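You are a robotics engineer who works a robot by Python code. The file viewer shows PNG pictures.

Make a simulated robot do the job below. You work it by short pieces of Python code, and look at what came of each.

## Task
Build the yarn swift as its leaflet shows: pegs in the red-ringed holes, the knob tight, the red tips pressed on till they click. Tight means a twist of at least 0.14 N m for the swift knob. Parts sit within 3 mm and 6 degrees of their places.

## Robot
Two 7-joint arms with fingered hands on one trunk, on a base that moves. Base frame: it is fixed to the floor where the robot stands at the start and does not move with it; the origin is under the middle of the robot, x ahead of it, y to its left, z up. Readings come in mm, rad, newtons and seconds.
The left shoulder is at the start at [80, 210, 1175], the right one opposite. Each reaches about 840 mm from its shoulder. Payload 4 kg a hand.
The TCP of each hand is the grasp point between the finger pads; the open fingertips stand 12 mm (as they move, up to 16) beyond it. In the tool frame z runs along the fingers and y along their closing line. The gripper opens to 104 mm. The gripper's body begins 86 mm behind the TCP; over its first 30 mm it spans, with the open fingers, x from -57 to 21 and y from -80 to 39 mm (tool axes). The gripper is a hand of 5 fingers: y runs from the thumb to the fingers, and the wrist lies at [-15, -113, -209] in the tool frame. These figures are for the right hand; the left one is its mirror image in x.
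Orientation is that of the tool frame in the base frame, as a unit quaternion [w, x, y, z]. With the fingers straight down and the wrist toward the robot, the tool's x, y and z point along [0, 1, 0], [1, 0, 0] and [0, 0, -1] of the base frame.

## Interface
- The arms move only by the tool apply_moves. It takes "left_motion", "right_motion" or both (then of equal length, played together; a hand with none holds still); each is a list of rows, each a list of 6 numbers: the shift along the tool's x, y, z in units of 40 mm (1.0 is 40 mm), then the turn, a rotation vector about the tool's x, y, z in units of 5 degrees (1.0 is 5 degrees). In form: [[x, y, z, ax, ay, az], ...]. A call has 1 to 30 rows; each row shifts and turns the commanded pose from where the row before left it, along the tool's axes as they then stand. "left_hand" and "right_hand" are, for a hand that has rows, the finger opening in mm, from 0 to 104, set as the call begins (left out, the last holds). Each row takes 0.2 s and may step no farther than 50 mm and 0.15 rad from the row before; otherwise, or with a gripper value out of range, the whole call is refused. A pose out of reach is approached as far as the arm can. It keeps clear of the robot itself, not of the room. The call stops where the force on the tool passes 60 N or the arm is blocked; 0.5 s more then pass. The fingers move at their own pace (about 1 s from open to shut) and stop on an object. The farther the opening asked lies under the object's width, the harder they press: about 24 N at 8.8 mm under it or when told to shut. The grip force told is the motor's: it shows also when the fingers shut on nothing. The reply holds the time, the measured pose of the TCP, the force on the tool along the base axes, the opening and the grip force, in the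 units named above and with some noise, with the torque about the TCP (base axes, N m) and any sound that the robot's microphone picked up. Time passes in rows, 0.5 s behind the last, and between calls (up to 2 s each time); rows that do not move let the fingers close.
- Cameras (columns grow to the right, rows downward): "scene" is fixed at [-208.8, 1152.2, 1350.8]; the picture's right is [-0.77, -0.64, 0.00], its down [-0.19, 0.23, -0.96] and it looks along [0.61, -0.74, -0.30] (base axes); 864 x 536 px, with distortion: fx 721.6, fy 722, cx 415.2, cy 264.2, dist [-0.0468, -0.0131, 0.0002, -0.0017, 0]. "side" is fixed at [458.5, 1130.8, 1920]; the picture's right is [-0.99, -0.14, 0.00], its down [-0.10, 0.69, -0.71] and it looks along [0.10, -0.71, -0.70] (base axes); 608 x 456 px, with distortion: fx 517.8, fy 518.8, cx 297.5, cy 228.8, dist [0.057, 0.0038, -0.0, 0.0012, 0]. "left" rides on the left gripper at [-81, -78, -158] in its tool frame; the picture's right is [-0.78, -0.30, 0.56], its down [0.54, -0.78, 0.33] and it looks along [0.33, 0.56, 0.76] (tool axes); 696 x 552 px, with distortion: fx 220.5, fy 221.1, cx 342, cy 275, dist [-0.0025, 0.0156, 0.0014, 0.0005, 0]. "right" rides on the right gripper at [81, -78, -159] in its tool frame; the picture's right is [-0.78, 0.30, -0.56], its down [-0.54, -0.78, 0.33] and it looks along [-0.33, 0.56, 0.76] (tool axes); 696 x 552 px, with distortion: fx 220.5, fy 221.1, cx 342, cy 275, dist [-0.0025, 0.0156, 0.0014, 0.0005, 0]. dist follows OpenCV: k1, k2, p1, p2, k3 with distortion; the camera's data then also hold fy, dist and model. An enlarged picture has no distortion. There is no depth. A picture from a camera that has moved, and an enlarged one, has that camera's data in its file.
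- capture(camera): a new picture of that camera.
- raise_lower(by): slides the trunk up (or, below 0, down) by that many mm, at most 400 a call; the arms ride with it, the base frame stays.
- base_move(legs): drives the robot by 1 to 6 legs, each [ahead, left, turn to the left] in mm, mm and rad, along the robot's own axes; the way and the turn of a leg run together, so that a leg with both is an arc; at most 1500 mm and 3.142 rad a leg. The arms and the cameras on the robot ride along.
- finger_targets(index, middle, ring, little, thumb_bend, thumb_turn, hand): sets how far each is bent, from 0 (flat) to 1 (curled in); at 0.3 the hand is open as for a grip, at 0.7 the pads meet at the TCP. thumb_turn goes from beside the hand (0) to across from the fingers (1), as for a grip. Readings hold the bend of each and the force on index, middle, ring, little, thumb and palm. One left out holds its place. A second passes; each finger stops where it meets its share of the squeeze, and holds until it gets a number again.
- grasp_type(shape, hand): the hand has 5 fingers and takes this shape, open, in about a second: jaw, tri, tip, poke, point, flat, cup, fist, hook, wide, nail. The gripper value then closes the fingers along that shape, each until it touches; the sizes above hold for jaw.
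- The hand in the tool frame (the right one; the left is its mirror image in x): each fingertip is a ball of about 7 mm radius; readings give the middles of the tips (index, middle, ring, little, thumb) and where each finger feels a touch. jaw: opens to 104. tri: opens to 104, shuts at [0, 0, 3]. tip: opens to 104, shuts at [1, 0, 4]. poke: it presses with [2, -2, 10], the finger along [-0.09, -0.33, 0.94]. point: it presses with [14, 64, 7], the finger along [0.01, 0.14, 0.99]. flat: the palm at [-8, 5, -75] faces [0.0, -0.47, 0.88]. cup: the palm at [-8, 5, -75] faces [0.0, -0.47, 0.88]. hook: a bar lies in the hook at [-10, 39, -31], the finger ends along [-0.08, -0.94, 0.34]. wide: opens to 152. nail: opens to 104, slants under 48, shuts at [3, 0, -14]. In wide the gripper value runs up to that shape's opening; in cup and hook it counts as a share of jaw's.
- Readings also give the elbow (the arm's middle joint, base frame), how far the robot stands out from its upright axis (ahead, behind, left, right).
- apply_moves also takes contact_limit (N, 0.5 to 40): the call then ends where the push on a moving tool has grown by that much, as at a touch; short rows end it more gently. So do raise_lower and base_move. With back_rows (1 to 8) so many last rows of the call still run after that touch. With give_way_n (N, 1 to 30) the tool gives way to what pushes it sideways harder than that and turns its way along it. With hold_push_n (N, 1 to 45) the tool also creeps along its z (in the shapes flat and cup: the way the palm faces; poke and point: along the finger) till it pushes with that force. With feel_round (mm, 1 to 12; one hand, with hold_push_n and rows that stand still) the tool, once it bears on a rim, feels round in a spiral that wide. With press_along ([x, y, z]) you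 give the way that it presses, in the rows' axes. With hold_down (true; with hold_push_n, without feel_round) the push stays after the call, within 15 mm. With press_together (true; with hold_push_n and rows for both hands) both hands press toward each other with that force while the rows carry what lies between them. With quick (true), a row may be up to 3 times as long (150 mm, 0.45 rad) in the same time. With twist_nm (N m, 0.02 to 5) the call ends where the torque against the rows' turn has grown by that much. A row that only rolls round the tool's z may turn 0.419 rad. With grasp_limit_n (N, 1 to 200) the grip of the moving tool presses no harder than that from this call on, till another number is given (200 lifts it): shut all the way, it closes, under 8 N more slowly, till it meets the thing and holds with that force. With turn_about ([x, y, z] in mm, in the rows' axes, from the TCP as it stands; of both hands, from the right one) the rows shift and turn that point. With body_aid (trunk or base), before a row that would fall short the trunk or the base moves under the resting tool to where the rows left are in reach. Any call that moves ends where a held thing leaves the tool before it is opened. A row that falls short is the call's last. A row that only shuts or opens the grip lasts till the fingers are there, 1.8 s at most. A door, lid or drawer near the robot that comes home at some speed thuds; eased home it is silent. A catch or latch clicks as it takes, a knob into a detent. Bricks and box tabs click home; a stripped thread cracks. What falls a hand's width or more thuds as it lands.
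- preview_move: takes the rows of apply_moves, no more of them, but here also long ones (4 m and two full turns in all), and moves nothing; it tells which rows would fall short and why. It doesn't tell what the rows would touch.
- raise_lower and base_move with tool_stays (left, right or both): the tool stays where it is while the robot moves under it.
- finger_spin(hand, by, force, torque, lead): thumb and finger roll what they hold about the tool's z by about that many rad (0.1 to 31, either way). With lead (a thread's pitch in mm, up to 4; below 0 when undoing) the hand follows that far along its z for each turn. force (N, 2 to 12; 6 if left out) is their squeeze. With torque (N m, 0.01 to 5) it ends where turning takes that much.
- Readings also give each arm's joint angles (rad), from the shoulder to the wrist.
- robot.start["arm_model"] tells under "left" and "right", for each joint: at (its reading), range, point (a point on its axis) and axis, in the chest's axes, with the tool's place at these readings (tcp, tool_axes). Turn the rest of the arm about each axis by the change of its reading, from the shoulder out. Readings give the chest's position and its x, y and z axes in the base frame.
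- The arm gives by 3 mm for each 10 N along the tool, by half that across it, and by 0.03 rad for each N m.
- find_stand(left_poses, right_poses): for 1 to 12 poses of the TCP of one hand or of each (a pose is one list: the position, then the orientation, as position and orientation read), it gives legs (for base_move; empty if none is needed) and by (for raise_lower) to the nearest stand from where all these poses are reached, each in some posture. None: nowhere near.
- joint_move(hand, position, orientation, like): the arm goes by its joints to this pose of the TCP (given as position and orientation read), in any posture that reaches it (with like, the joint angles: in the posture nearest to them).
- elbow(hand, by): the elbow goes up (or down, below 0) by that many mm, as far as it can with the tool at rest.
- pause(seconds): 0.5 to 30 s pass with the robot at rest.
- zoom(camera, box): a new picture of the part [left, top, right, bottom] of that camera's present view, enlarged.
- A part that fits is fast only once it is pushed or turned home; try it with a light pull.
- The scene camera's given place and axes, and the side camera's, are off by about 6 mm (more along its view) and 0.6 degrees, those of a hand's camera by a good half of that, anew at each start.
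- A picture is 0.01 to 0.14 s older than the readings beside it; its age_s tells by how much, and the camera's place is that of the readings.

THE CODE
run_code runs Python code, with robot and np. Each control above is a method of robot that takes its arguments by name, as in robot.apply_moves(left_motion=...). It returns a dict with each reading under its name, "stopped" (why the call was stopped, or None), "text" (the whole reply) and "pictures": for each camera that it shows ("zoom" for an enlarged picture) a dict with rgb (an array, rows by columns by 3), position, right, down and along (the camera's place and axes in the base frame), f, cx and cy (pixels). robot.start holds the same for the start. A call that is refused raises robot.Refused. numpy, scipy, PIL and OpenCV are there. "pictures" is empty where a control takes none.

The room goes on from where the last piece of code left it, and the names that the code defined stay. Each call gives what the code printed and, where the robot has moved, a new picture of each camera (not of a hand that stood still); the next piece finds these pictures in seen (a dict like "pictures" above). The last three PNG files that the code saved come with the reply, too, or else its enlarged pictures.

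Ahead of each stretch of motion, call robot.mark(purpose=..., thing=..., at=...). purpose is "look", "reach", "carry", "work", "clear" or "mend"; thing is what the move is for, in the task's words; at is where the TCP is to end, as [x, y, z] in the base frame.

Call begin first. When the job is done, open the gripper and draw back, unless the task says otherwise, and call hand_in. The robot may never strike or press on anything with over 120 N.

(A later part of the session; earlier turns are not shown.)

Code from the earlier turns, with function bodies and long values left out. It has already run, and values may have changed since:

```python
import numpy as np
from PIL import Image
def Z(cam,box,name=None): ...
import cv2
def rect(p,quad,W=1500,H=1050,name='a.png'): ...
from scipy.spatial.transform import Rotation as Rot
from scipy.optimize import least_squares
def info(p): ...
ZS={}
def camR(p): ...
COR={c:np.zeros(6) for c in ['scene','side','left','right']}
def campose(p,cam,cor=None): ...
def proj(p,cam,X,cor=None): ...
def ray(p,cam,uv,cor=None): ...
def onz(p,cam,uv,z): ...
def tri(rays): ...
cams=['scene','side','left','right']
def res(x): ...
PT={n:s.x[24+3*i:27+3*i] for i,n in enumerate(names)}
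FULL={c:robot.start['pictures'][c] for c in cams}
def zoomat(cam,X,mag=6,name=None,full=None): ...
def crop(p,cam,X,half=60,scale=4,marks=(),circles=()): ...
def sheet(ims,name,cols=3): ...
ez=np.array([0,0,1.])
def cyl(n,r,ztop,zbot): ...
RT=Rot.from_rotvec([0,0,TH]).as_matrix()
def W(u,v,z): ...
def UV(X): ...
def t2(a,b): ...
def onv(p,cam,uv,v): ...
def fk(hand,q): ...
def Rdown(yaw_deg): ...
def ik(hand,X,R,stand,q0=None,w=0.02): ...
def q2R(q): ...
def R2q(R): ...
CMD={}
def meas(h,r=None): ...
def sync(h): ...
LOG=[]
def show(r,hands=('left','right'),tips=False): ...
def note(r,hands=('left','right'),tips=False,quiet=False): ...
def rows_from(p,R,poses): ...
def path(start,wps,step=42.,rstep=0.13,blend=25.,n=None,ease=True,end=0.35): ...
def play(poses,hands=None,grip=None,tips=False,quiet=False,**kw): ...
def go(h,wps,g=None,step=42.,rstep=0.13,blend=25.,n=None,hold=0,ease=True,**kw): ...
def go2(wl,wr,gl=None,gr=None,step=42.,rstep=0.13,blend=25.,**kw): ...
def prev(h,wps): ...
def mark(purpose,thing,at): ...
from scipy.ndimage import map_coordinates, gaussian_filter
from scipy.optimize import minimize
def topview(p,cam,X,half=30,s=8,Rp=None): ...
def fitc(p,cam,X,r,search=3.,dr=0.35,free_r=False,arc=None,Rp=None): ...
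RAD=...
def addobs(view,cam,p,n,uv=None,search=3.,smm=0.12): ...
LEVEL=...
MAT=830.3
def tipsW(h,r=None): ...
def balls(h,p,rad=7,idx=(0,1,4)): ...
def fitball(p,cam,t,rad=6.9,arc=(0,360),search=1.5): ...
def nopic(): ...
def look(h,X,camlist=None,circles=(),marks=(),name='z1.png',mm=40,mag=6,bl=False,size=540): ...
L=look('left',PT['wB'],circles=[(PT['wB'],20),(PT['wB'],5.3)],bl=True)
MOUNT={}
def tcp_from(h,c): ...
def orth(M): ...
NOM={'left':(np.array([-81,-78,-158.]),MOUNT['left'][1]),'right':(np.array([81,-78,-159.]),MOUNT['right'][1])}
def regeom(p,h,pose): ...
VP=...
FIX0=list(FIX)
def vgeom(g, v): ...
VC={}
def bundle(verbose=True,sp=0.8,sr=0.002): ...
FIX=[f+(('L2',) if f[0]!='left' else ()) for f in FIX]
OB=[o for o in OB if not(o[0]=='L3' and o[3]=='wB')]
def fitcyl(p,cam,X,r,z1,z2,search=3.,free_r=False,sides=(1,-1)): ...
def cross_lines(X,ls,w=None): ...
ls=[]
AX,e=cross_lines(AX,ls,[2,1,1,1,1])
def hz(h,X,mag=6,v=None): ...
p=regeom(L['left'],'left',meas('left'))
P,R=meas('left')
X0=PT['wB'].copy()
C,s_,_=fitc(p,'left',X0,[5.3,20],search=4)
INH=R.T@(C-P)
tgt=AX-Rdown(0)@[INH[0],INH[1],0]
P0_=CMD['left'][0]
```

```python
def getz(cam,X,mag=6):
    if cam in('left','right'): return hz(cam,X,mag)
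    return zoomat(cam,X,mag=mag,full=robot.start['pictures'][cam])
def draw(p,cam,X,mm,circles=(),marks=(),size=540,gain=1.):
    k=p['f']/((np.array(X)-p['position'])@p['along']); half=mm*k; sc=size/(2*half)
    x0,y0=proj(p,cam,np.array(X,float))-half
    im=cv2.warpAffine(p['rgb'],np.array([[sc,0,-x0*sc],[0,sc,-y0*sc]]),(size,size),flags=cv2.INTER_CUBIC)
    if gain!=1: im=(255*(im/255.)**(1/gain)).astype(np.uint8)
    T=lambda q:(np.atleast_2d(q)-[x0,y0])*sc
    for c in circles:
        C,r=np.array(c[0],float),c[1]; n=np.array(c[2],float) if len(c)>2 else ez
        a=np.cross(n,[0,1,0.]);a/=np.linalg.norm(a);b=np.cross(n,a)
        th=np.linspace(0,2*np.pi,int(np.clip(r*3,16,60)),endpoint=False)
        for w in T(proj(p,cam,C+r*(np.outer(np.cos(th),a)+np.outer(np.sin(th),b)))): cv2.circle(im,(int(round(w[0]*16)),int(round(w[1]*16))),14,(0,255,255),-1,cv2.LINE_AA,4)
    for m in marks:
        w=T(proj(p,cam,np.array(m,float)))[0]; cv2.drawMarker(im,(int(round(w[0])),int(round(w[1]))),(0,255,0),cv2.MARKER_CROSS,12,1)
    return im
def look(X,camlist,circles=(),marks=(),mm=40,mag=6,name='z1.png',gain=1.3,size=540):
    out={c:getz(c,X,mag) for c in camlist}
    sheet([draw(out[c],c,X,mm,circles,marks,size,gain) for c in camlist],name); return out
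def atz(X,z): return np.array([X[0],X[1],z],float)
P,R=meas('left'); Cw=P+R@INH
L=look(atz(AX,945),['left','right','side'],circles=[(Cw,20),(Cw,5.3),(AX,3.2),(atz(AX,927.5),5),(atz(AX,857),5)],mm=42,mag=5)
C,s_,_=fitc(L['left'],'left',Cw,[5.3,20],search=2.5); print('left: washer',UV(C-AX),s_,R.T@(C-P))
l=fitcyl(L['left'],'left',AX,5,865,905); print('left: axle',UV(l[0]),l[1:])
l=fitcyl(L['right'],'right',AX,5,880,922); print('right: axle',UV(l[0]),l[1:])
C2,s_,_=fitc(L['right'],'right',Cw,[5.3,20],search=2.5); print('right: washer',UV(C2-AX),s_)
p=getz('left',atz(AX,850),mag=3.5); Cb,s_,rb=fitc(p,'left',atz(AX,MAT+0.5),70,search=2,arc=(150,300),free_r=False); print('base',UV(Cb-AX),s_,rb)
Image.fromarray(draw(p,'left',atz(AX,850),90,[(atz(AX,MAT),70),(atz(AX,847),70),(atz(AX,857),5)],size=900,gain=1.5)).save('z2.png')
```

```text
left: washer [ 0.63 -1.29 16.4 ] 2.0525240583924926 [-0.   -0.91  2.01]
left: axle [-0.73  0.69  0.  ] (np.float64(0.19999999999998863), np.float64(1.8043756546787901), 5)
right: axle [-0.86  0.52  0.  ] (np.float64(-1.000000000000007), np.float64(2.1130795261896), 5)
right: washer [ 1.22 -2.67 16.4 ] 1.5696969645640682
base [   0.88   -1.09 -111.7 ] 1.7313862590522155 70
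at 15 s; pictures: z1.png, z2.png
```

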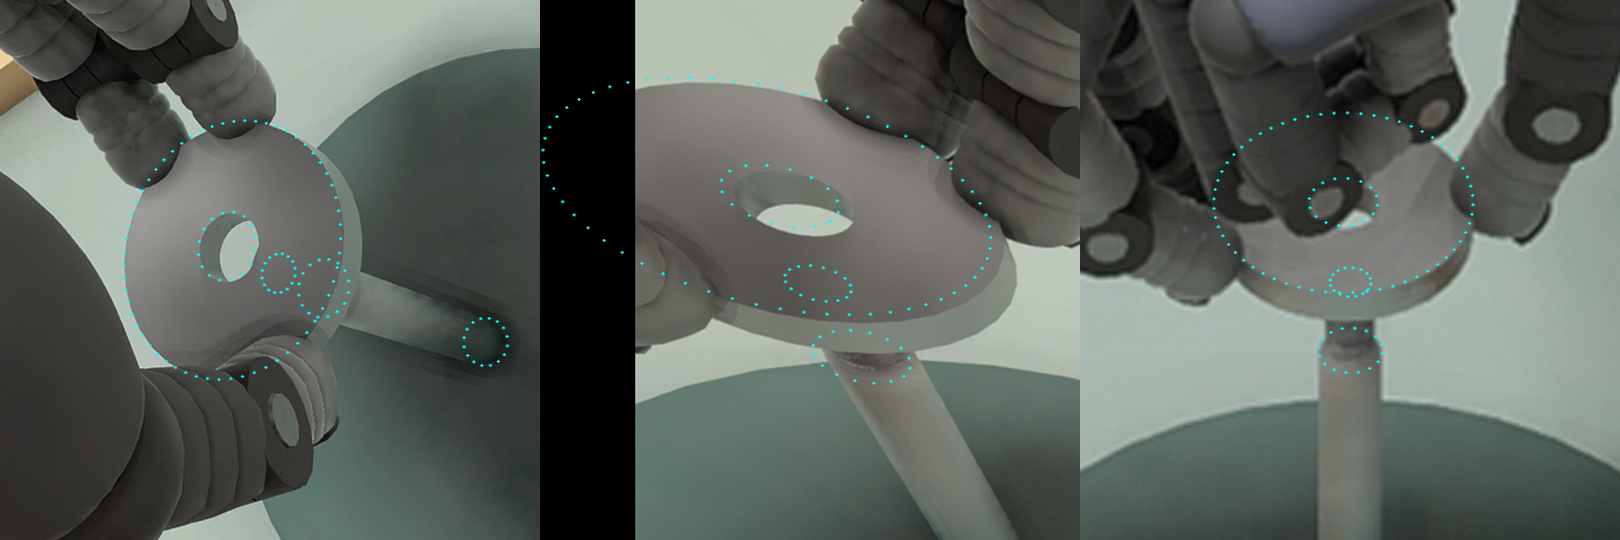

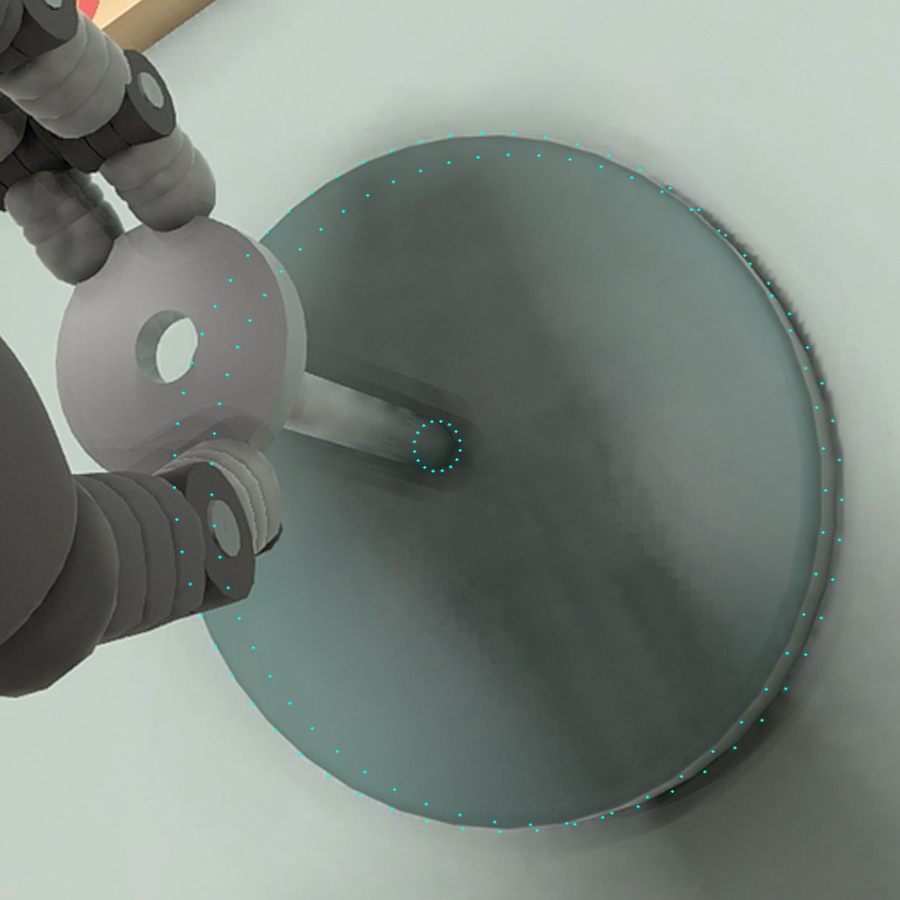

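```python
sync('left'); P,R=CMD['left']; Q=P+W(-0.7,1.35,0)
mark('carry','grey washer',atz(Q,871))
poses=[(atz(Q,z),Rdown(0)) for z in (957,952,947,941,935,928,915,900,885,875,871)]
r=play({'left':poses},contact_limit=6,tips=True)
```

```text
* left_touch : [[-6.2, 17.4, 4.2], [7.7, 18.8, 4.4], None, None, [-0.9, -18.5, 4.2]]
  * left joints allow a turn about the tool's z of : [3.84, -1.92]
left t=18.9 uvz=[611.02   1.36 869.8 ] yaw=-0.1 tilt=[-0.07  0.09] err=[-0.25 -1.02 -1.2 ] rerr=[ 0.09  0.07 -0.1 ]
   F=[-0.08  0.53 -0.6 ] M=[-0.012, 0.034, 0.01] gap=32.7 grip=12.6 ff=[5.0, 5.2, 0.1, 0.1, 9.9, 0.1] elbow=[ 454.  313. 1040.] q=[ 0.33  1.1  -1.53  1.73  0.47 -1.54  1.35] chest z=1175.4
   tips [[-8.9, 22.0, 3.8], [10.5, 21.6, 3.0], [24.8, -4.3, -66.4], [36.3, -6.1, -70.3], [-0.1, -24.0, 3.3]] bend [0.58, 0.58, 1.0, 1.0, 0.57, 1.0]
at 19 s; pictures: scene, left, side
```

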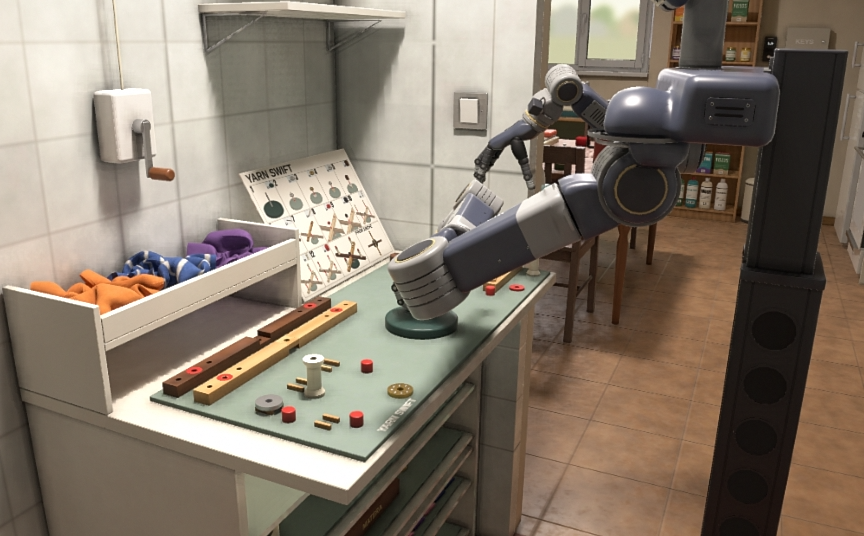

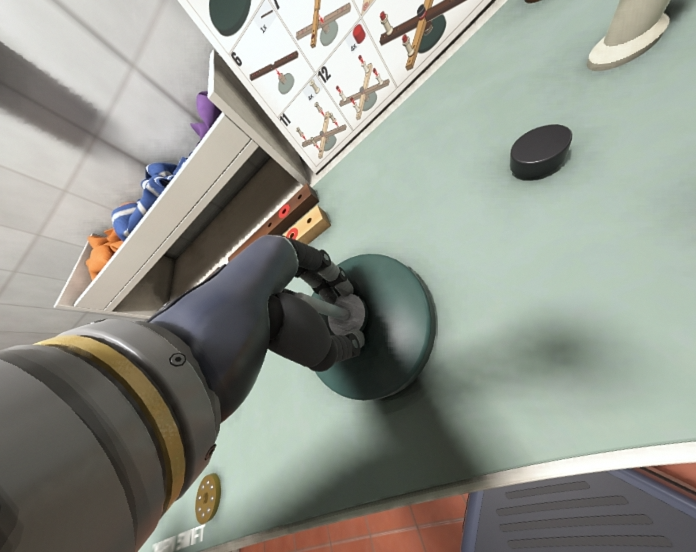

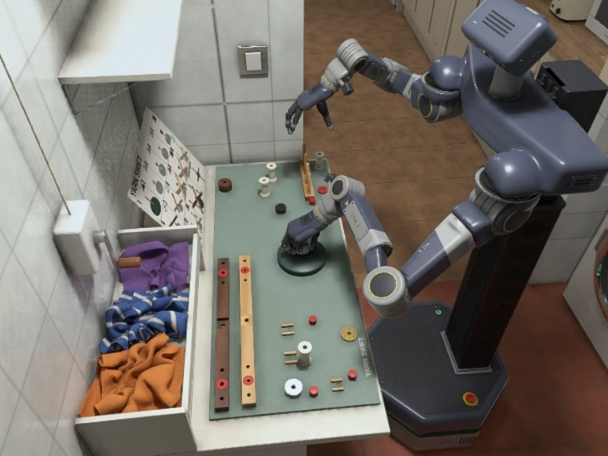

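```python
AXT=AX.copy()
P,R=CMD['left']
mark('clear','grey washer',atz(P,965))
play({'left':[(P,R),(P+[0,0,1],R)]},grip={'left':52},quiet=True)
B=PT['brg']
mark('reach','bearing',atz(B,925))
r=go('left',[(atz(P,975),R),(atz(B,975)+W(20,-60,0),R),(atz(B,925),R)],blend=22,step=40)
r=note(robot.grasp_type(shape='nail',hand='left'),('left',),tips=True)
r=go('left',[(atz(B,860),R)],g=47,step=18,tips=True)
```

```text
* left joints allow a turn about the tool's z of : [3.84, -0.698]
left t=23.5 uvz=[518.92 270.45 921.1 ] yaw=-0.1 tilt=[-0.09 -0.07] err=[-2.17  0.09 -3.9 ] rerr=[-0.07  0.09 -0.1 ]
   F=[-0.15  0.24  0.1 ] M=[-0.01, 0.002, 0.0] gap=51.9 grip=0.1 ff=[0.1, 0.0, 0.0, 0.0, 0.0, 0.0] elbow=[ 191.  463. 1021.] q=[ 1.56  1.03 -1.55  2.28  0.78 -1.39  0.6 ] chest z=1176.4
left t=24.4 uvz=[518.8  270.79 921.2 ] yaw=-0.1 tilt=[-0.09 -0.07] err=[-2.29  0.43 -3.8 ] rerr=[-0.07  0.09 -0.1 ]
   F=[-1.12  0.07  0.6 ] M=[0.007, -0.012, 0.0] gap=99.2 grip=0.1 ff=[0.1, 0.0, 0.0, 0.0, 0.0, 0.0] elbow=[ 191.  463. 1021.] q=[ 1.56  1.03 -1.55  2.28  0.78 -1.39  0.6 ] chest z=1176.3
   tips [[-0.9, 58.5, 1.8], [8.5, -3.2, -43.8], [24.8, -7.4, -55.1], [35.3, -7.9, -61.9], [-0.2, -58.4, 2.2]] bend [0.3, 0.9, 0.95, 0.96, 0.33, 0.98]
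  * left joints allow a turn about the tool's z of : [3.84, -1.047]
left t=26.1 uvz=[518.99 271.15 859.  ] yaw=-0.1 tilt=[-0.07  0.09] err=[-2.1  0.8 -1. ] rerr=[ 0.09  0.07 -0.1 ]
   F=[ 0.29 -0.07 -0.5 ] M=[-0.019, 0.005, -0.01] gap=48.1 grip=0.0 ff=[0.0, 0.1, 0.1, 0.0, 0.0, 0.0] elbow=[160. 444. 995.] q=[ 1.7   0.91 -1.82  2.2   0.57 -1.21  0.54] chest z=1176.3
   tips [[-1.3, 30.7, -13.9], [9.3, -4.8, -46.8], [25.5, -7.0, -55.2], [36.7, -8.6, -60.5], [-0.9, -30.7, -14.0]] bend [0.6, 0.93, 0.95, 0.96, 0.39, 1.0]
at 26 s; pictures: scene, left, side
```

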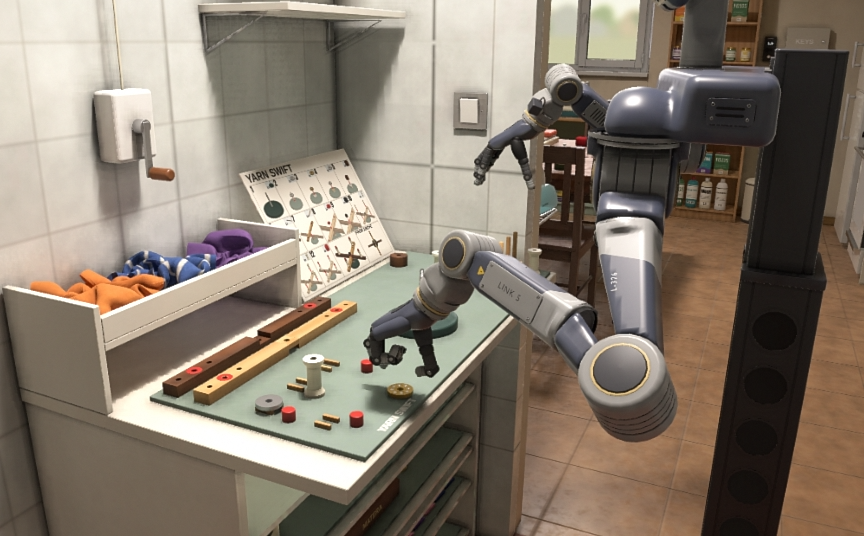

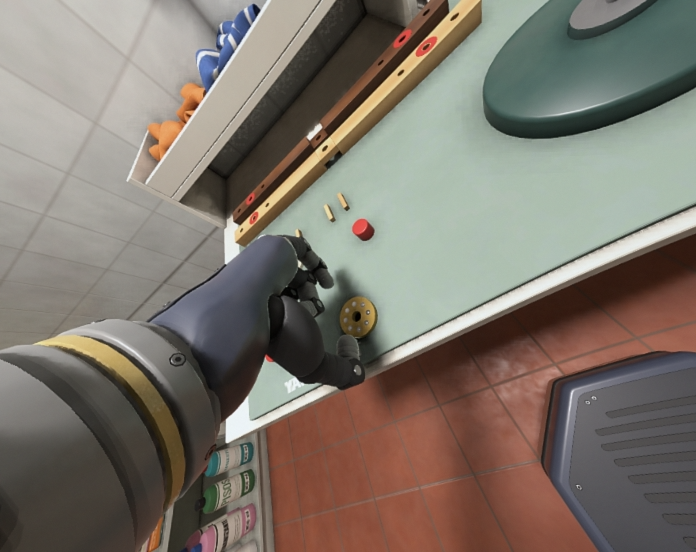

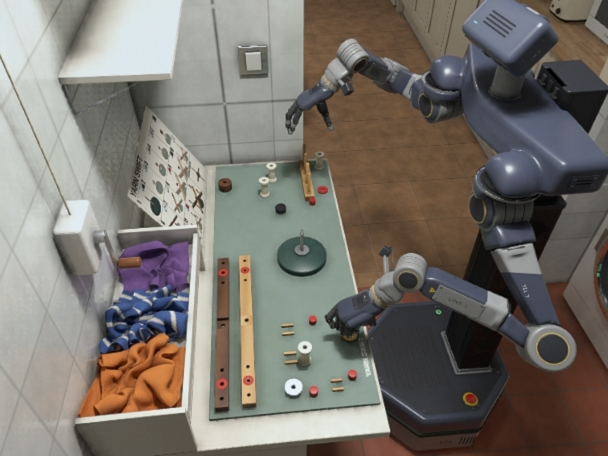

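```python
FULL.update(seen)
T=tipsW('left'); print(UV(T[0]),UV(T[4]))
ims=[]
for cam in('left','scene','side'):
    p=getz(cam,atz(B,855),5); L[cam]=p
    ims.append(draw(p,cam,atz(B,855),55,balls('left',p,idx=(0,4))+[(B,20),(B,5.3)],gain=1.3))
C,s_,_=fitc(L['left'],'left',B,[5.3,20],search=3); print('bearing',UV(C-B),s_); Bv=C
for cam in('scene','side'):
    p=getz(cam,atz(AX,860)); ims.append(draw(p,cam,atz(AX,860),35,[(atz(AX,862.5),20),(atz(AX,856.5),20)],gain=1.3))
sheet(ims,'z1.png')
```

```text
[549.7  269.78 872.86] [488.31 270.28 873.04]
bearing [-0.58 -0.14  0.  ] 3.1637331707654663
at 26 s; pictures: z1.png
```

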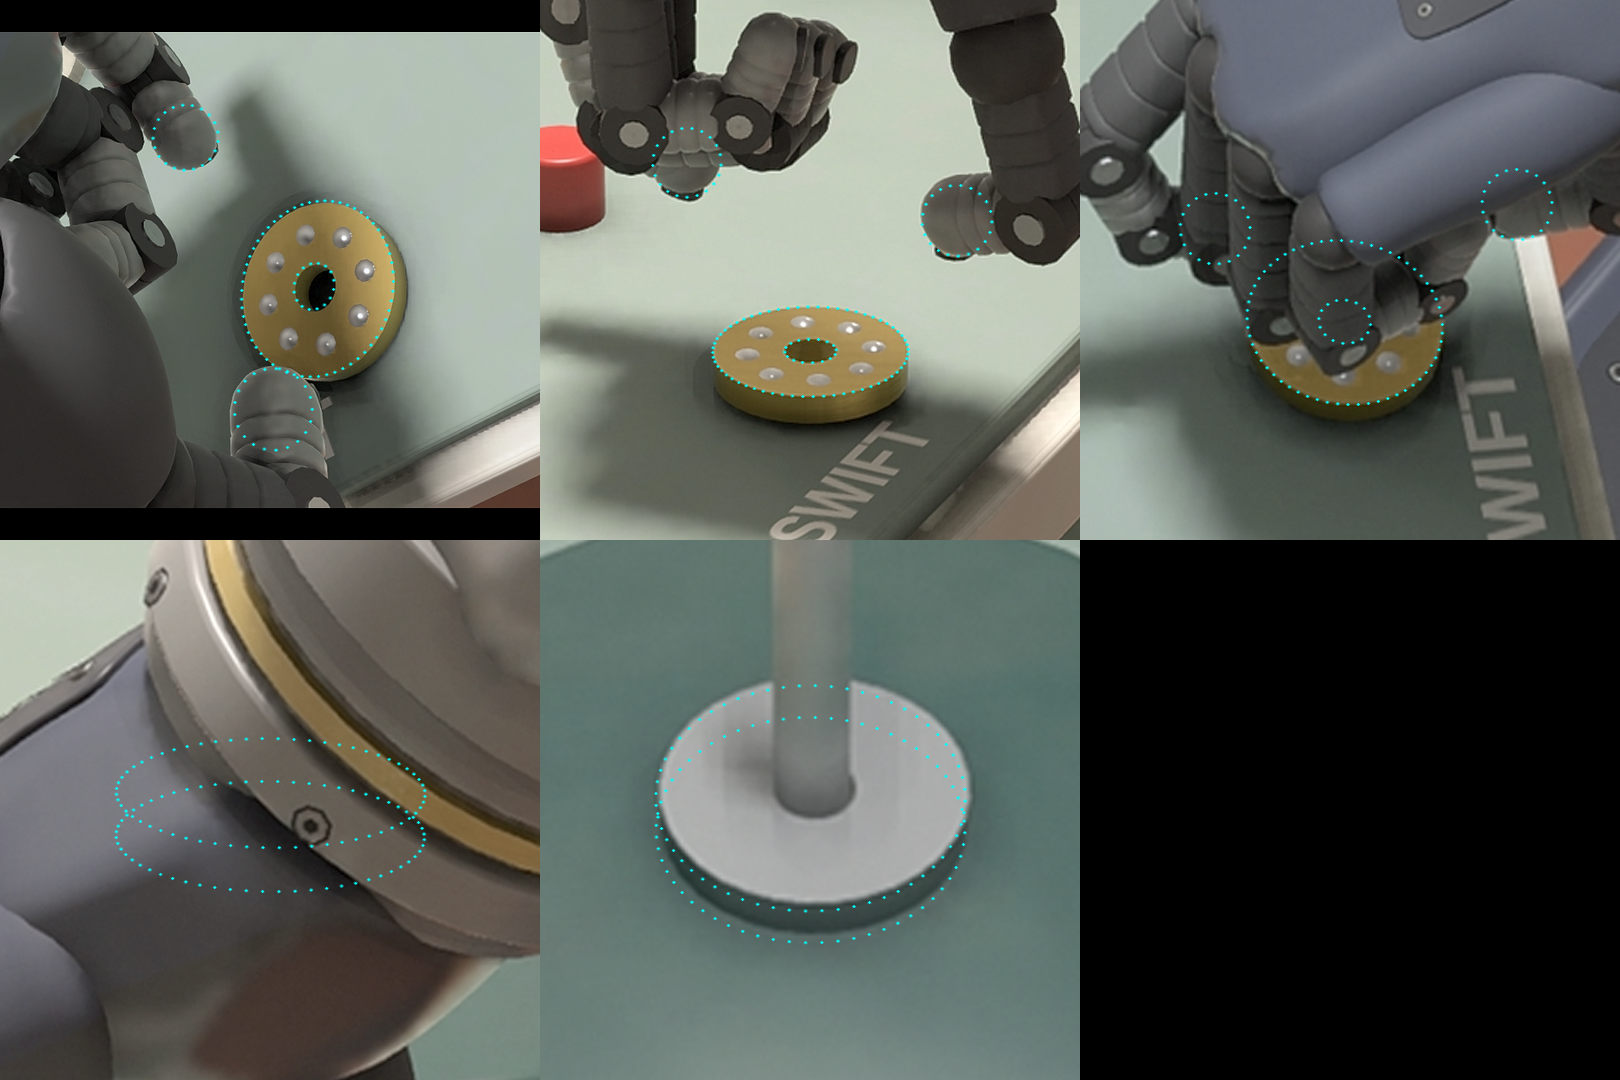

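```python
sync('left'); R=Rdown(0)
G=Bv+W(0,1.1,0)
mark('reach','bearing',atz(G,824))
r=go('left',[(atz(G,845),R),(atz(G,828.5),R)],step=12,quiet=True)
r=play({'left':[CMD['left']]*5},hold_push_n=3,tips=True)
```

```text
* left_mean force : [0.02, -0.04, 0.06]
  * left_touch : [None, None, None, None, [2.2, -25.6, -6.7]]
  * right_mean force : [0.1, 0.08, -0.34]
  * left joints allow a turn about the tool's z of : [3.84, -1.222]
left t=29.1 uvz=[521.03 269.83 824.4 ] yaw=0.4 tilt=[0.11 0.23] err=[ 0.52 -1.49 -4.1 ] rerr=[ 0.23 -0.11  0.38]
   F=[-0.22 -0.46  0.5 ] M=[0.039, 0.032, -0.04] gap=48.4 grip=0.1 ff=[0.0, 0.1, 0.0, 0.1, 0.8, 0.0] elbow=[155. 441. 995.] q=[ 1.73  0.89 -1.97  2.13  0.46 -1.09  0.59] chest z=1177.6
   tips [[-1.3, 30.7, -13.9], [9.3, -4.8, -46.8], [25.5, -7.0, -55.2], [36.7, -8.6, -60.5], [-0.9, -30.7, -14.0]] bend [0.6, 0.93, 0.95, 0.96, 0.39, 1.0]
at 29 s; pictures: scene, left, side
```

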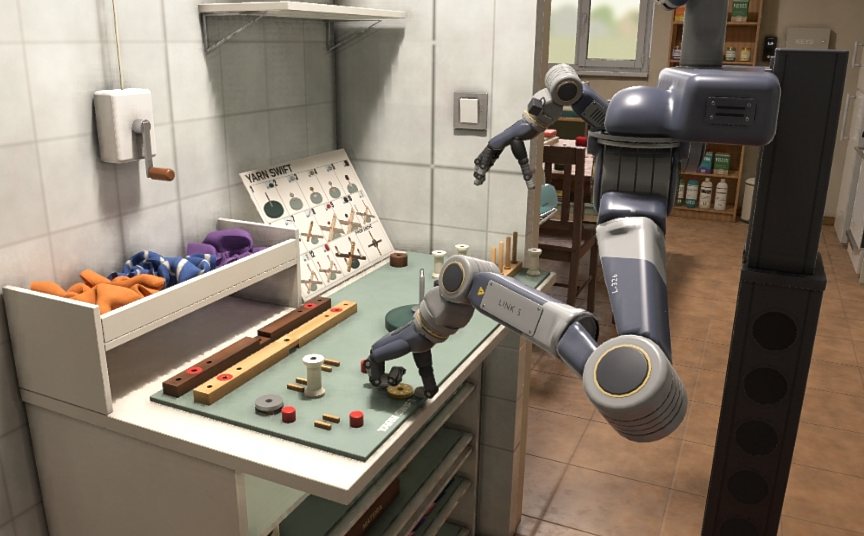

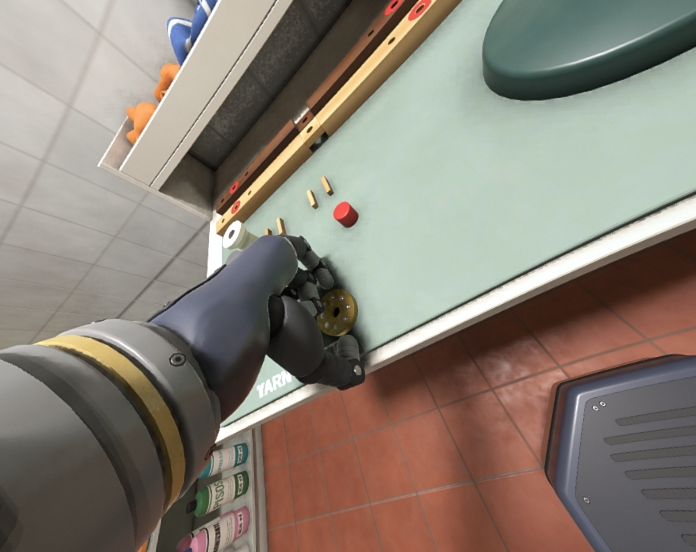

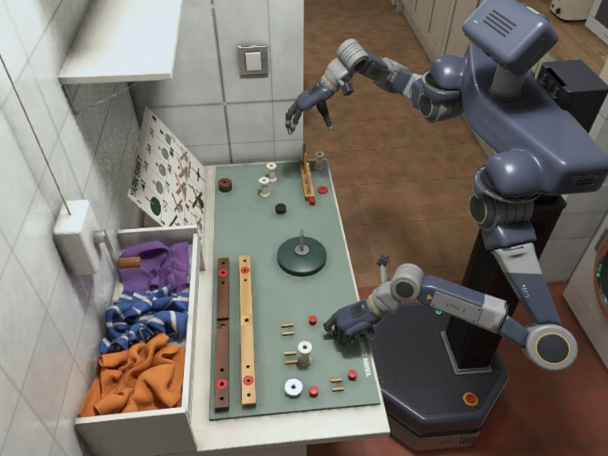

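```python
p=getz('left',B); C,s_,_=fitc(p,'left',B,[5.3,20],search=3); P,R=meas('left'); t=R.T@(C-P); print('bearing in tool',t,s_)
dx=float(np.clip(t[0]+1.1,-2.5,2.5))
Q=P+R@[dx,0,0]
r=play({'left':[(Q,R)]*5},hold_push_n=3,tips=True)
r=play({'left':[CMD['left']]*5},grip={'left':0},hold_push_n=3,grasp_limit_n=6,tips=True)
L=look(B,['left','scene'],circles=[(B,20),(B,5.3)],mm=42)
```

```text
bearing in tool [  1.46   0.37 -12.49] 3.6159889973441963
  * left_mean force : [0.42, -1.13, 2.95]
  * left_touch : [[-3.5, 27.5, -6.4], None, None, None, [1.5, -25.9, -6.2]]
  * right_mean force : [-0.1, 0.13, -0.12]
  * left joints allow a turn about the tool's z of : [3.84, -1.222]
left t=30.3 uvz=[520.83 271.52 824.  ] yaw=0.5 tilt=[0.11 0.23] err=[-0.19 -0.8  -0.41] rerr=[ 0.   -0.    0.09]
   F=[-0.33 -1.36  2.6 ] M=[0.034, 0.054, 0.02] gap=46.5 grip=0.0 ff=[0.5, 0.0, 0.0, 0.0, 2.1, 0.1] elbow=[151. 441. 998.] q=[ 1.74  0.9  -1.96  2.12  0.47 -1.08  0.58] chest z=1177.6
   tips [[-1.3, 30.7, -13.9], [9.3, -4.8, -46.8], [25.5, -7.0, -55.2], [36.7, -8.6, -60.5], [-0.9, -30.7, -14.0]] bend [0.6, 0.93, 0.95, 0.96, 0.39, 1.0]
  * left_mean force : [0.31, 0.25, 2.45]
  * left_touch : [[-1.3, 19.5, -11.9], None, None, None, [-1.1, -19.7, -13.0]]
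  * right_mean force : [0.02, 0.13, 0.04]
  * left joints allow a turn about the tool's z of : [3.84, -1.222]
left t=31.8 uvz=[521.92 271.77 821.7 ] yaw=0.4 tilt=[0.27 0.21] err=[ 1.09  0.25 -2.3 ] rerr=[-0.02 -0.16 -0.09]
   F=[-0.83  0.82  2.7 ] M=[-0.039, 0.01, -0.02] gap=34.7 grip=5.9 ff=[7.7, 0.0, 0.0, 0.1, 6.7, 0.0] elbow=[151. 441. 998.] q=[ 1.74  0.89 -1.97  2.12  0.46 -1.08  0.58] chest z=1177.6
   tips [[-1.6, 23.8, -14.7], [8.5, -2.8, -53.3], [24.6, -6.9, -60.4], [35.4, -7.5, -67.3], [-2.8, -25.3, -14.6]] bend [0.7, 0.97, 0.99, 1.0, 0.49, 1.0]
at 32 s; pictures: scene, left, side, z1.png
```

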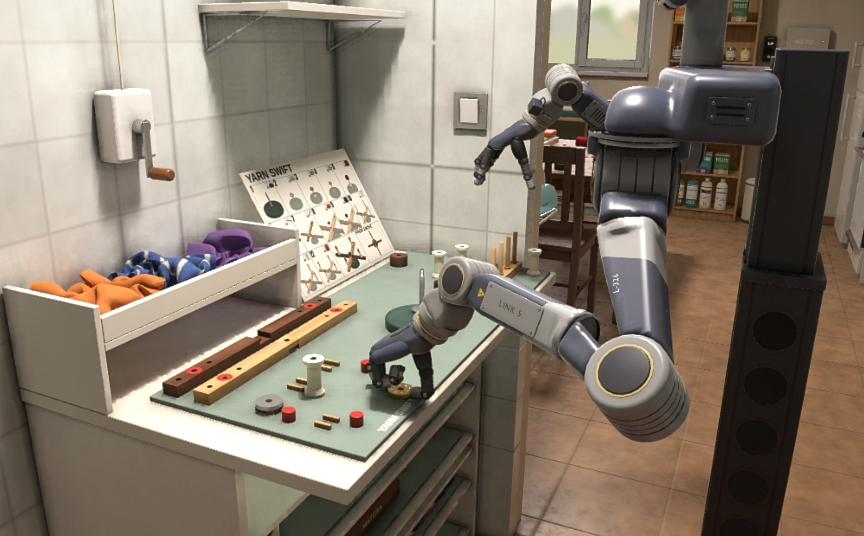

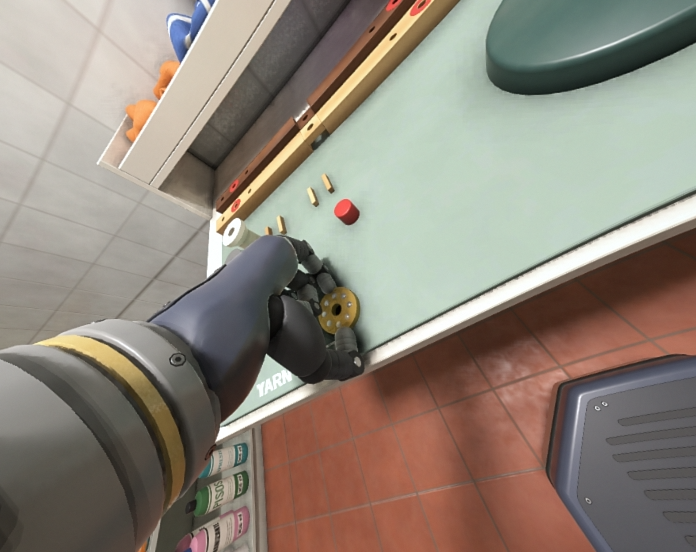

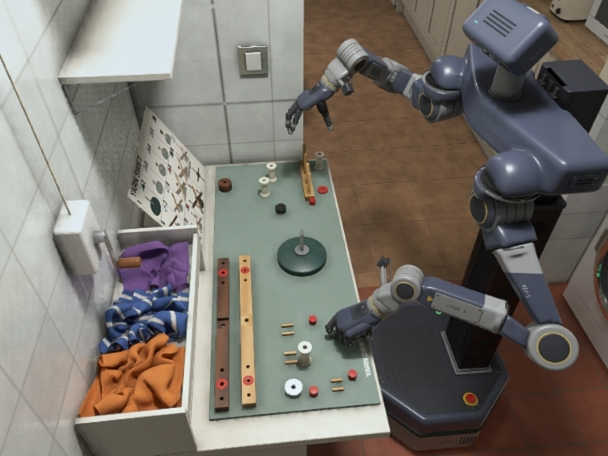

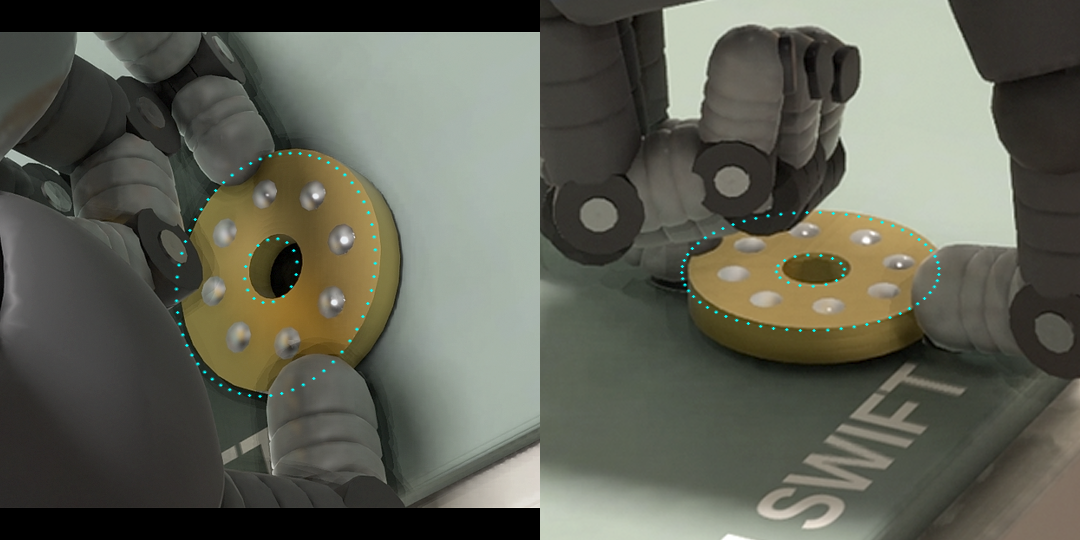

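```python
P,R=meas('left'); C,s_,_=fitc(L['left'],'left',B,[5.3,20],search=3); INH=R.T@(C-P); print(INH,s_)
R=Rdown(0)
tgt=AX-R@[INH[0],INH[1],0]; tgt[2]=AX[2]+INH[2]+6.6+9
mark('carry','bearing',tgt)
poses=[(P+[0,0,z],R) for z in(4,12,20)]
poses+=path(poses[-1],[(P+[0,0,75],R),(tgt+W(-25,80,18),R),(tgt,R)],step=30,blend=45)
r=play({'left':poses},tips=True)
```

```text
[ -2.49  -0.59 -15.21] 3.17552352797773
  * left_touch : [[-1.1, 19.0, -13.4], None, None, None, [-0.9, -18.8, -14.0]]
  * left joints allow a turn about the tool's z of : [3.84, -2.094]
left t=36.2 uvz=[610.32   5.23 943.3 ] yaw=0.1 tilt=[-0.13 -0.39] err=[-0.7   0.43  0.41] rerr=[-0.39  0.13  0.06]
   F=[ 0.2  -0.87  0.9 ] M=[0.014, 0.017, 0.01] gap=33.8 grip=5.7 ff=[5.3, 0.0, 0.1, 0.0, 5.3, 0.0] elbow=[ 466.  311. 1068.] q=[ 0.3   1.2  -1.36  1.8   0.61 -1.69  1.28] chest z=1177.7
   tips [[-2.1, 24.1, -13.9], [8.9, -2.1, -58.9], [24.7, -5.1, -64.7], [37.4, -6.6, -70.0], [-0.9, -24.9, -14.4]] bend [0.69, 1.0, 1.0, 1.0, 0.49, 1.0]
at 36 s; pictures: scene, left, side
```

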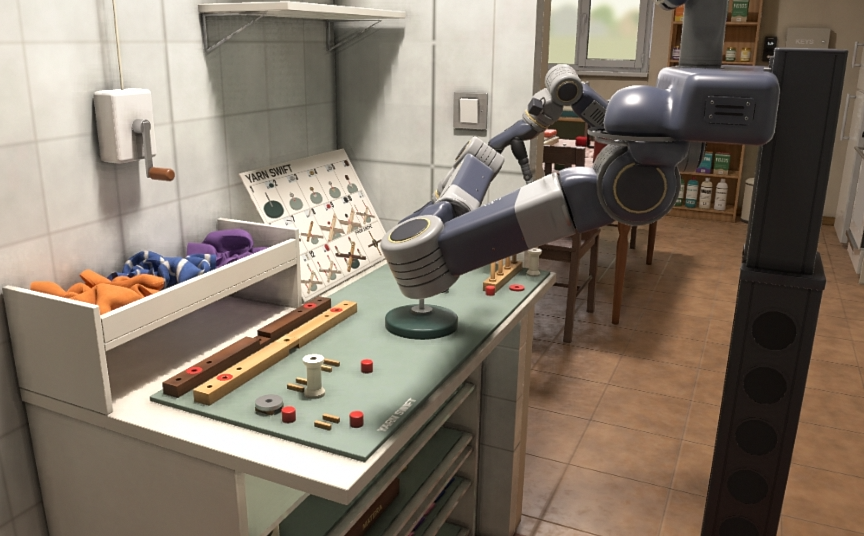

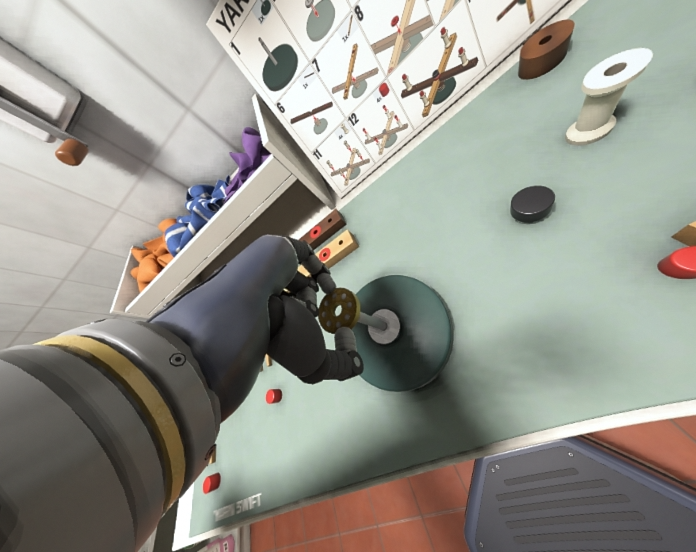

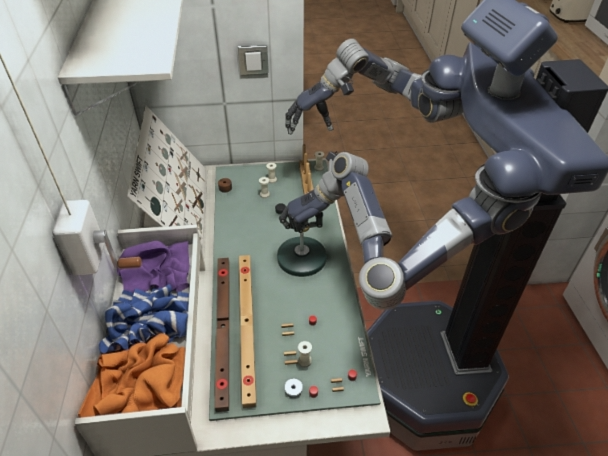

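```python
def fitdisc(views,X,rs,dr=0.35,n0=None,zsig=None):
    """5-dof fit of concentric circles seen in several views [(p,cam)]"""
    imgs=[gaussian_filter(np.sqrt(p['rgb'].astype(float)),(0.8,0.8,0)) for p,_ in views]
    th=np.linspace(0,2*np.pi,90,endpoint=False); D0=np.c_[np.cos(th),np.sin(th),0*th]
    def pose(x): return np.array(X)+RT@x[:3], RT@Rot.from_rotvec([np.radians(x[3]*3),np.radians(x[4]*3),0]).as_matrix()
    def sc(x,dr):
        C,Rp=pose(x); D=D0@Rp.T; tot=0
        for (p,cam),img in zip(views,imgs):
            for rr in rs:
                a=proj(p,cam,C+D*(rr-dr)); b=proj(p,cam,C+D*(rr+dr))
                d=np.stack([map_coordinates(img[...,c],[a[:,1],a[:,0]],order=1,mode='nearest')-map_coordinates(img[...,c],[b[:,1],b[:,0]],order=1,mode='nearest') for c in range(3)],1)
                tot+=np.mean(np.minimum(np.linalg.norm(d,axis=1),4)**0.7)
        return -tot/len(rs)/len(views)+(0 if zsig is None else 0.02*(x[2]/zsig)**2)
    best=None
    for t in(-1.5,0,1.5):
        x=np.array([0,0,0,0,t],float)
        for d_ in(1.0,0.6,dr):
            s=minimize(sc,x,args=(d_,),method='Nelder-Mead',options=dict(xatol=0.02,fatol=1e-4,initial_simplex=np.vstack([x,x+d_*np.eye(5)]))); x=s.x
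        if best is None or s.fun<best.fun: best=s
    C,Rp=pose(best.x); return C,Rp[:,2],-best.fun
def over_axle(h,INH,rs,ref=None,other=True):
    P,R=meas(h); Cw=P+R@INH
    oh='right' if h=='left' else 'left'
    L={c:getz(c,Cw-[0,0,14],5) for c in(h,oh,'side','scene')}
    C,n,s_=fitdisc([(L[h],h)],Cw,rs,zsig=0.7); print('part-axle',UV(C-AX),'tilt',np.degrees(UV(n)[:2]),round(s_,2),'in tool',R.T@(C-P))
    if ref:
        z,r_=ref; p=getz(h,atz(AX,z),6); Cr,s2,_=fitc(p,h,atz(AX,z),r_,search=2.5); print('stack top seen at',UV(Cr-atz(AX,z)),round(s2,2))
    l=fitcyl(L[h],h,AX,5,(ref[0] if ref else 858)+10,912); print(h,'axle line',UV(l[0]),np.round(l[1:],2),' part-axle along it',l[0]@(C-AX)-l[1])
    ims=[draw(L[c],c,Cw-[0,0,14],42,[(C,r_,n) for r_ in rs]+[(AX,3.2),(atz(AX,927.5),5)],gain=1.3) for c in L]
    sheet(ims,'z1.png',cols=2); return C,n,L
C,n,L=over_axle('left',INH,[5.3,20],ref=(863.8,20))
```

```text
part-axle [-0.69  0.68 16.03] tilt [ 2.05 -0.76] 2.38 in tool [ -2.34  -0.62 -15.21]
stack top seen at [-0.64 -0.61  0.  ] 5.21
left axle line [-0.7   0.72  0.  ] [-0.2   2.72  5.  ]  part-axle along it 1.1683141955389726
at 36 s; pictures: z1.png
```

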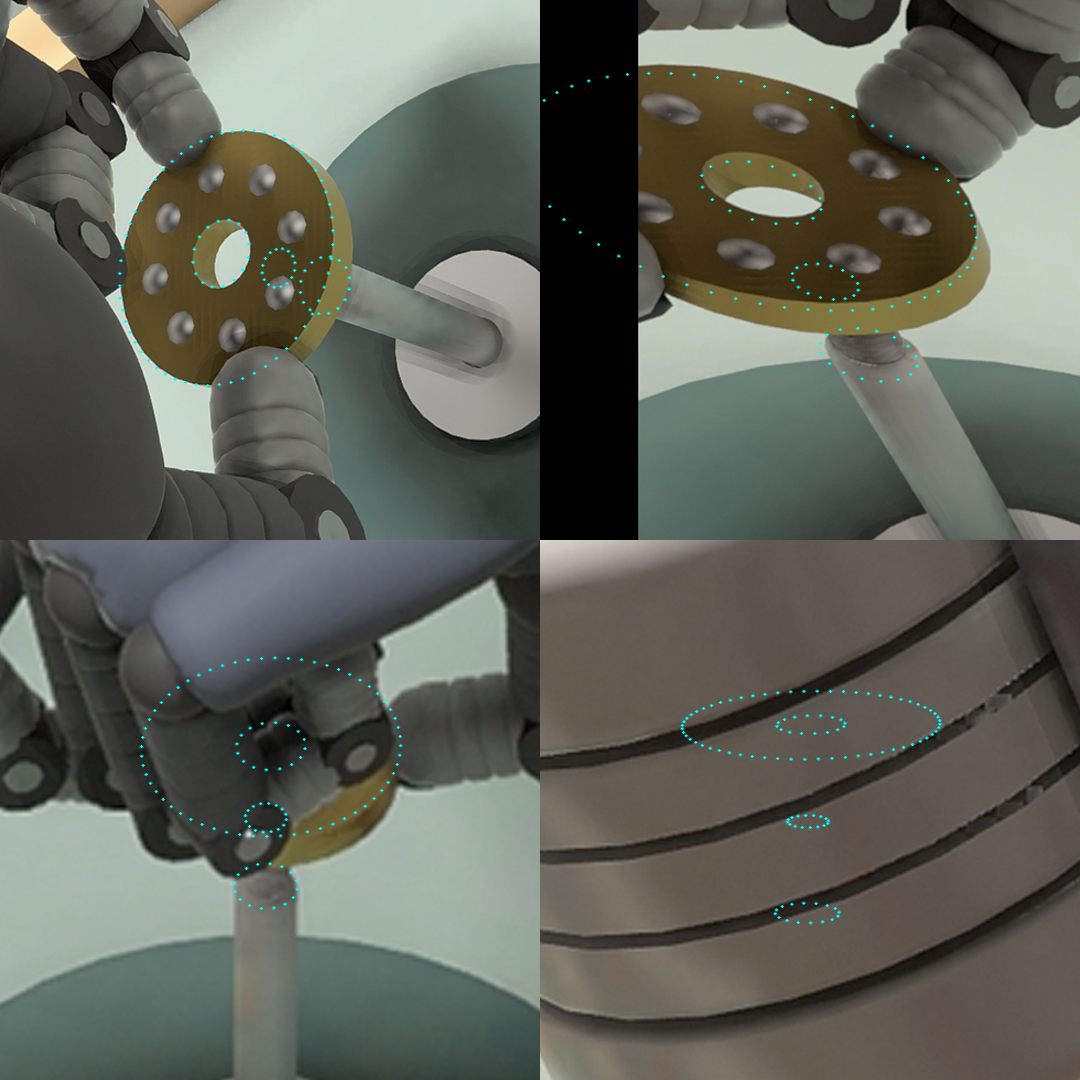

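```python
sync('left'); P,R=CMD['left']; INH=R.T@(C-P)
Cq=C+W(0.3,-1.15,0)
def lean(R,du=0,dv=0):  # rotation about the bench's u and v axes, degrees
    return Rot.from_rotvec(RT@np.radians([du,dv,0])).as_matrix()@R
poses=[]
for z,a in[(954.5,0),(950,0),(945,0),(940,0),(935,1),(930,3),(925,5),(918,6),(905,6),(892,6),(884,6)]:
    Rk=lean(Rdown(0),du=-a,dv=-1); poses.append((atz(Cq,z)-Rk@INH,Rk))
mark('carry','bearing',poses[-1][0])
r=play({'left':poses},contact_limit=4,tips=True)
```

```text
* left_touch : [[-1.0, 18.7, -12.9], None, None, None, [-0.8, -19.6, -14.0]]
  * left joints allow a turn about the tool's z of : [3.84, -1.92]
left t=39.6 uvz=[610.94   3.95 867.4 ] yaw=-0.0 tilt=[ 1.22 -5.45] err=[ 0.01  1.37 -1.24] rerr=[ 0.54 -0.22 -0.06]
   F=[ 1.43 -0.45  0.5 ] M=[0.007, 0.029, 0.02] gap=33.8 grip=6.1 ff=[6.1, 0.1, 0.0, 0.0, 5.1, 0.0] elbow=[ 430.  332. 1017.] q=[ 0.42  1.01 -1.53  1.79  0.41 -1.46  1.33] chest z=1176.2
   tips [[-2.1, 24.1, -13.9], [8.9, -2.1, -58.9], [24.7, -5.1, -64.7], [37.4, -6.6, -70.0], [-2.8, -24.9, -15.1]] bend [0.69, 1.0, 1.0, 1.0, 0.5, 1.0]
at 40 s; pictures: scene, left, side
```

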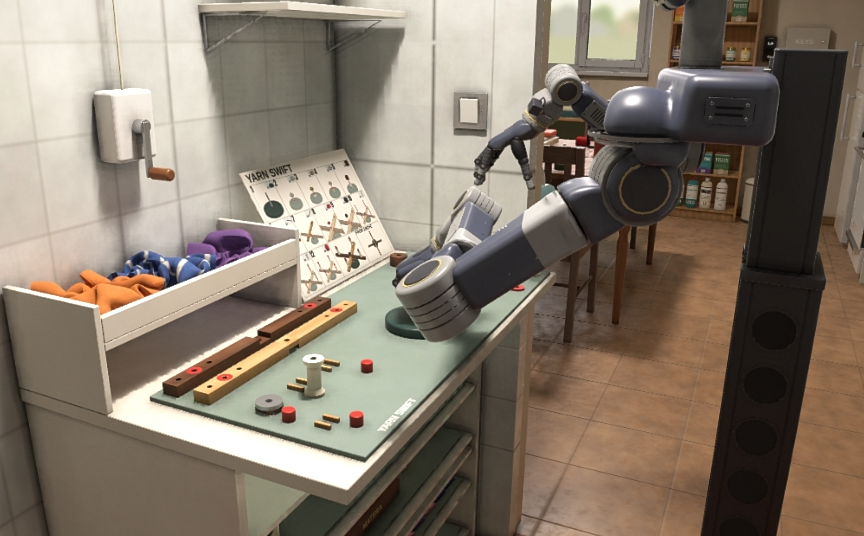

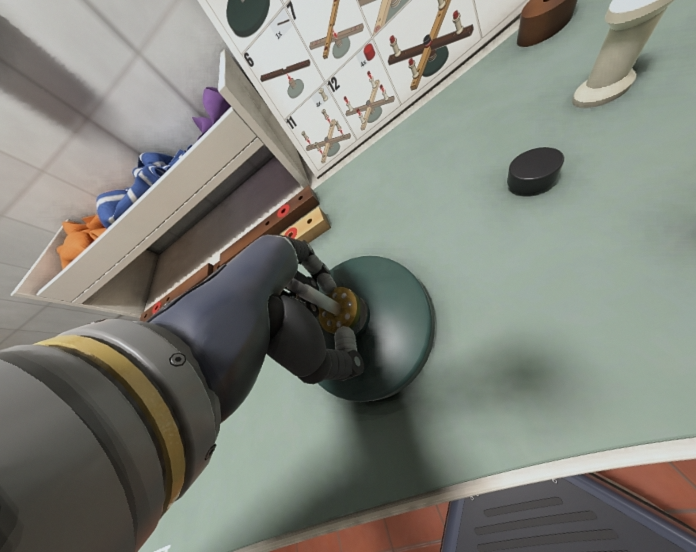

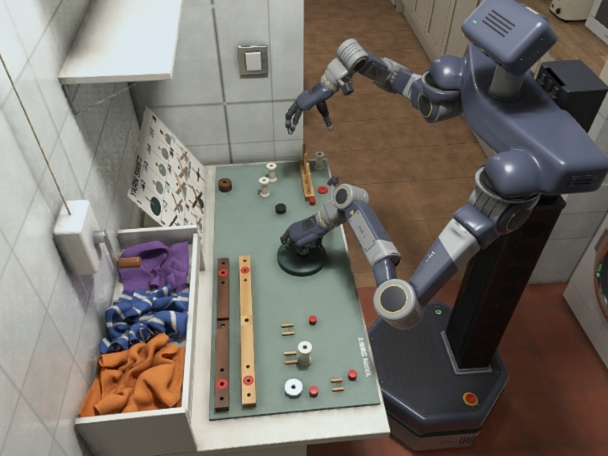

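```python
P,R=CMD['left']
mark('clear','bearing',atz(P,965))
play({'left':[(P,R),(P,R)]},grip={'left':47},quiet=True)
A=PT['wA']; RA=Rdown(28)
mark('reach','second grey washer',atz(A,935))
r=go('left',[(atz(P,968),R),(atz(A,965)+W(-15,-90,0),Rdown(22)),(atz(A,935),RA)],blend=20,step=40,quiet=True)
r=note(robot.grasp_type(shape='tri',hand='left'),('left',),quiet=True)
r=go('left',[(atz(A,872),RA)],g=56,step=16,tips=True)
p=getz('left',A); C,s_,_=fitc(p,'left',A,[5.3,20],search=4); print('washer',UV(C-A),s_); Av=C
ims=[draw(p,'left',A,50,[(C,20)],gain=1.3)]
for cam in('scene','side'):
    p=getz(cam,atz(AX,865)); ims.append(draw(p,cam,atz(AX,865),35,[(atz(AX,863.8),20),(atz(AX,870.4),20)],gain=1.3))
sheet(ims,'z1.png')
```

```text
* left joints allow a turn about the tool's z of : [2.269, -2.443]
left t=48.6 uvz=[671.61 401.83 871.3 ] yaw=27.7 tilt=[-0.02  0.16] err=[ 0.77 -0.11 -0.7 ] rerr=[ 0.16  0.02 -0.31]
   F=[-0.41 -0.41  0.1 ] M=[-0.012, 0.034, -0.01] gap=56.1 grip=0.0 ff=[0.0, 0.1, 0.0, 0.1, 0.0, 0.0] elbow=[ 283.  457. 1024.] q=[ 1.2   1.04 -1.37  1.56  0.59 -1.26  0.78] chest z=1176.2
   tips [[-8.6, 34.5, 4.3], [9.0, 34.9, 4.1], [25.0, -7.3, -54.4], [36.2, -7.8, -61.9], [0.4, -35.8, 2.2]] bend [0.48, 0.48, 0.95, 0.96, 0.48, 1.0]
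washer [-0.55 -1.39  0.  ] 2.7793566303674737
at 49 s; pictures: scene, left, side, z1.png
```

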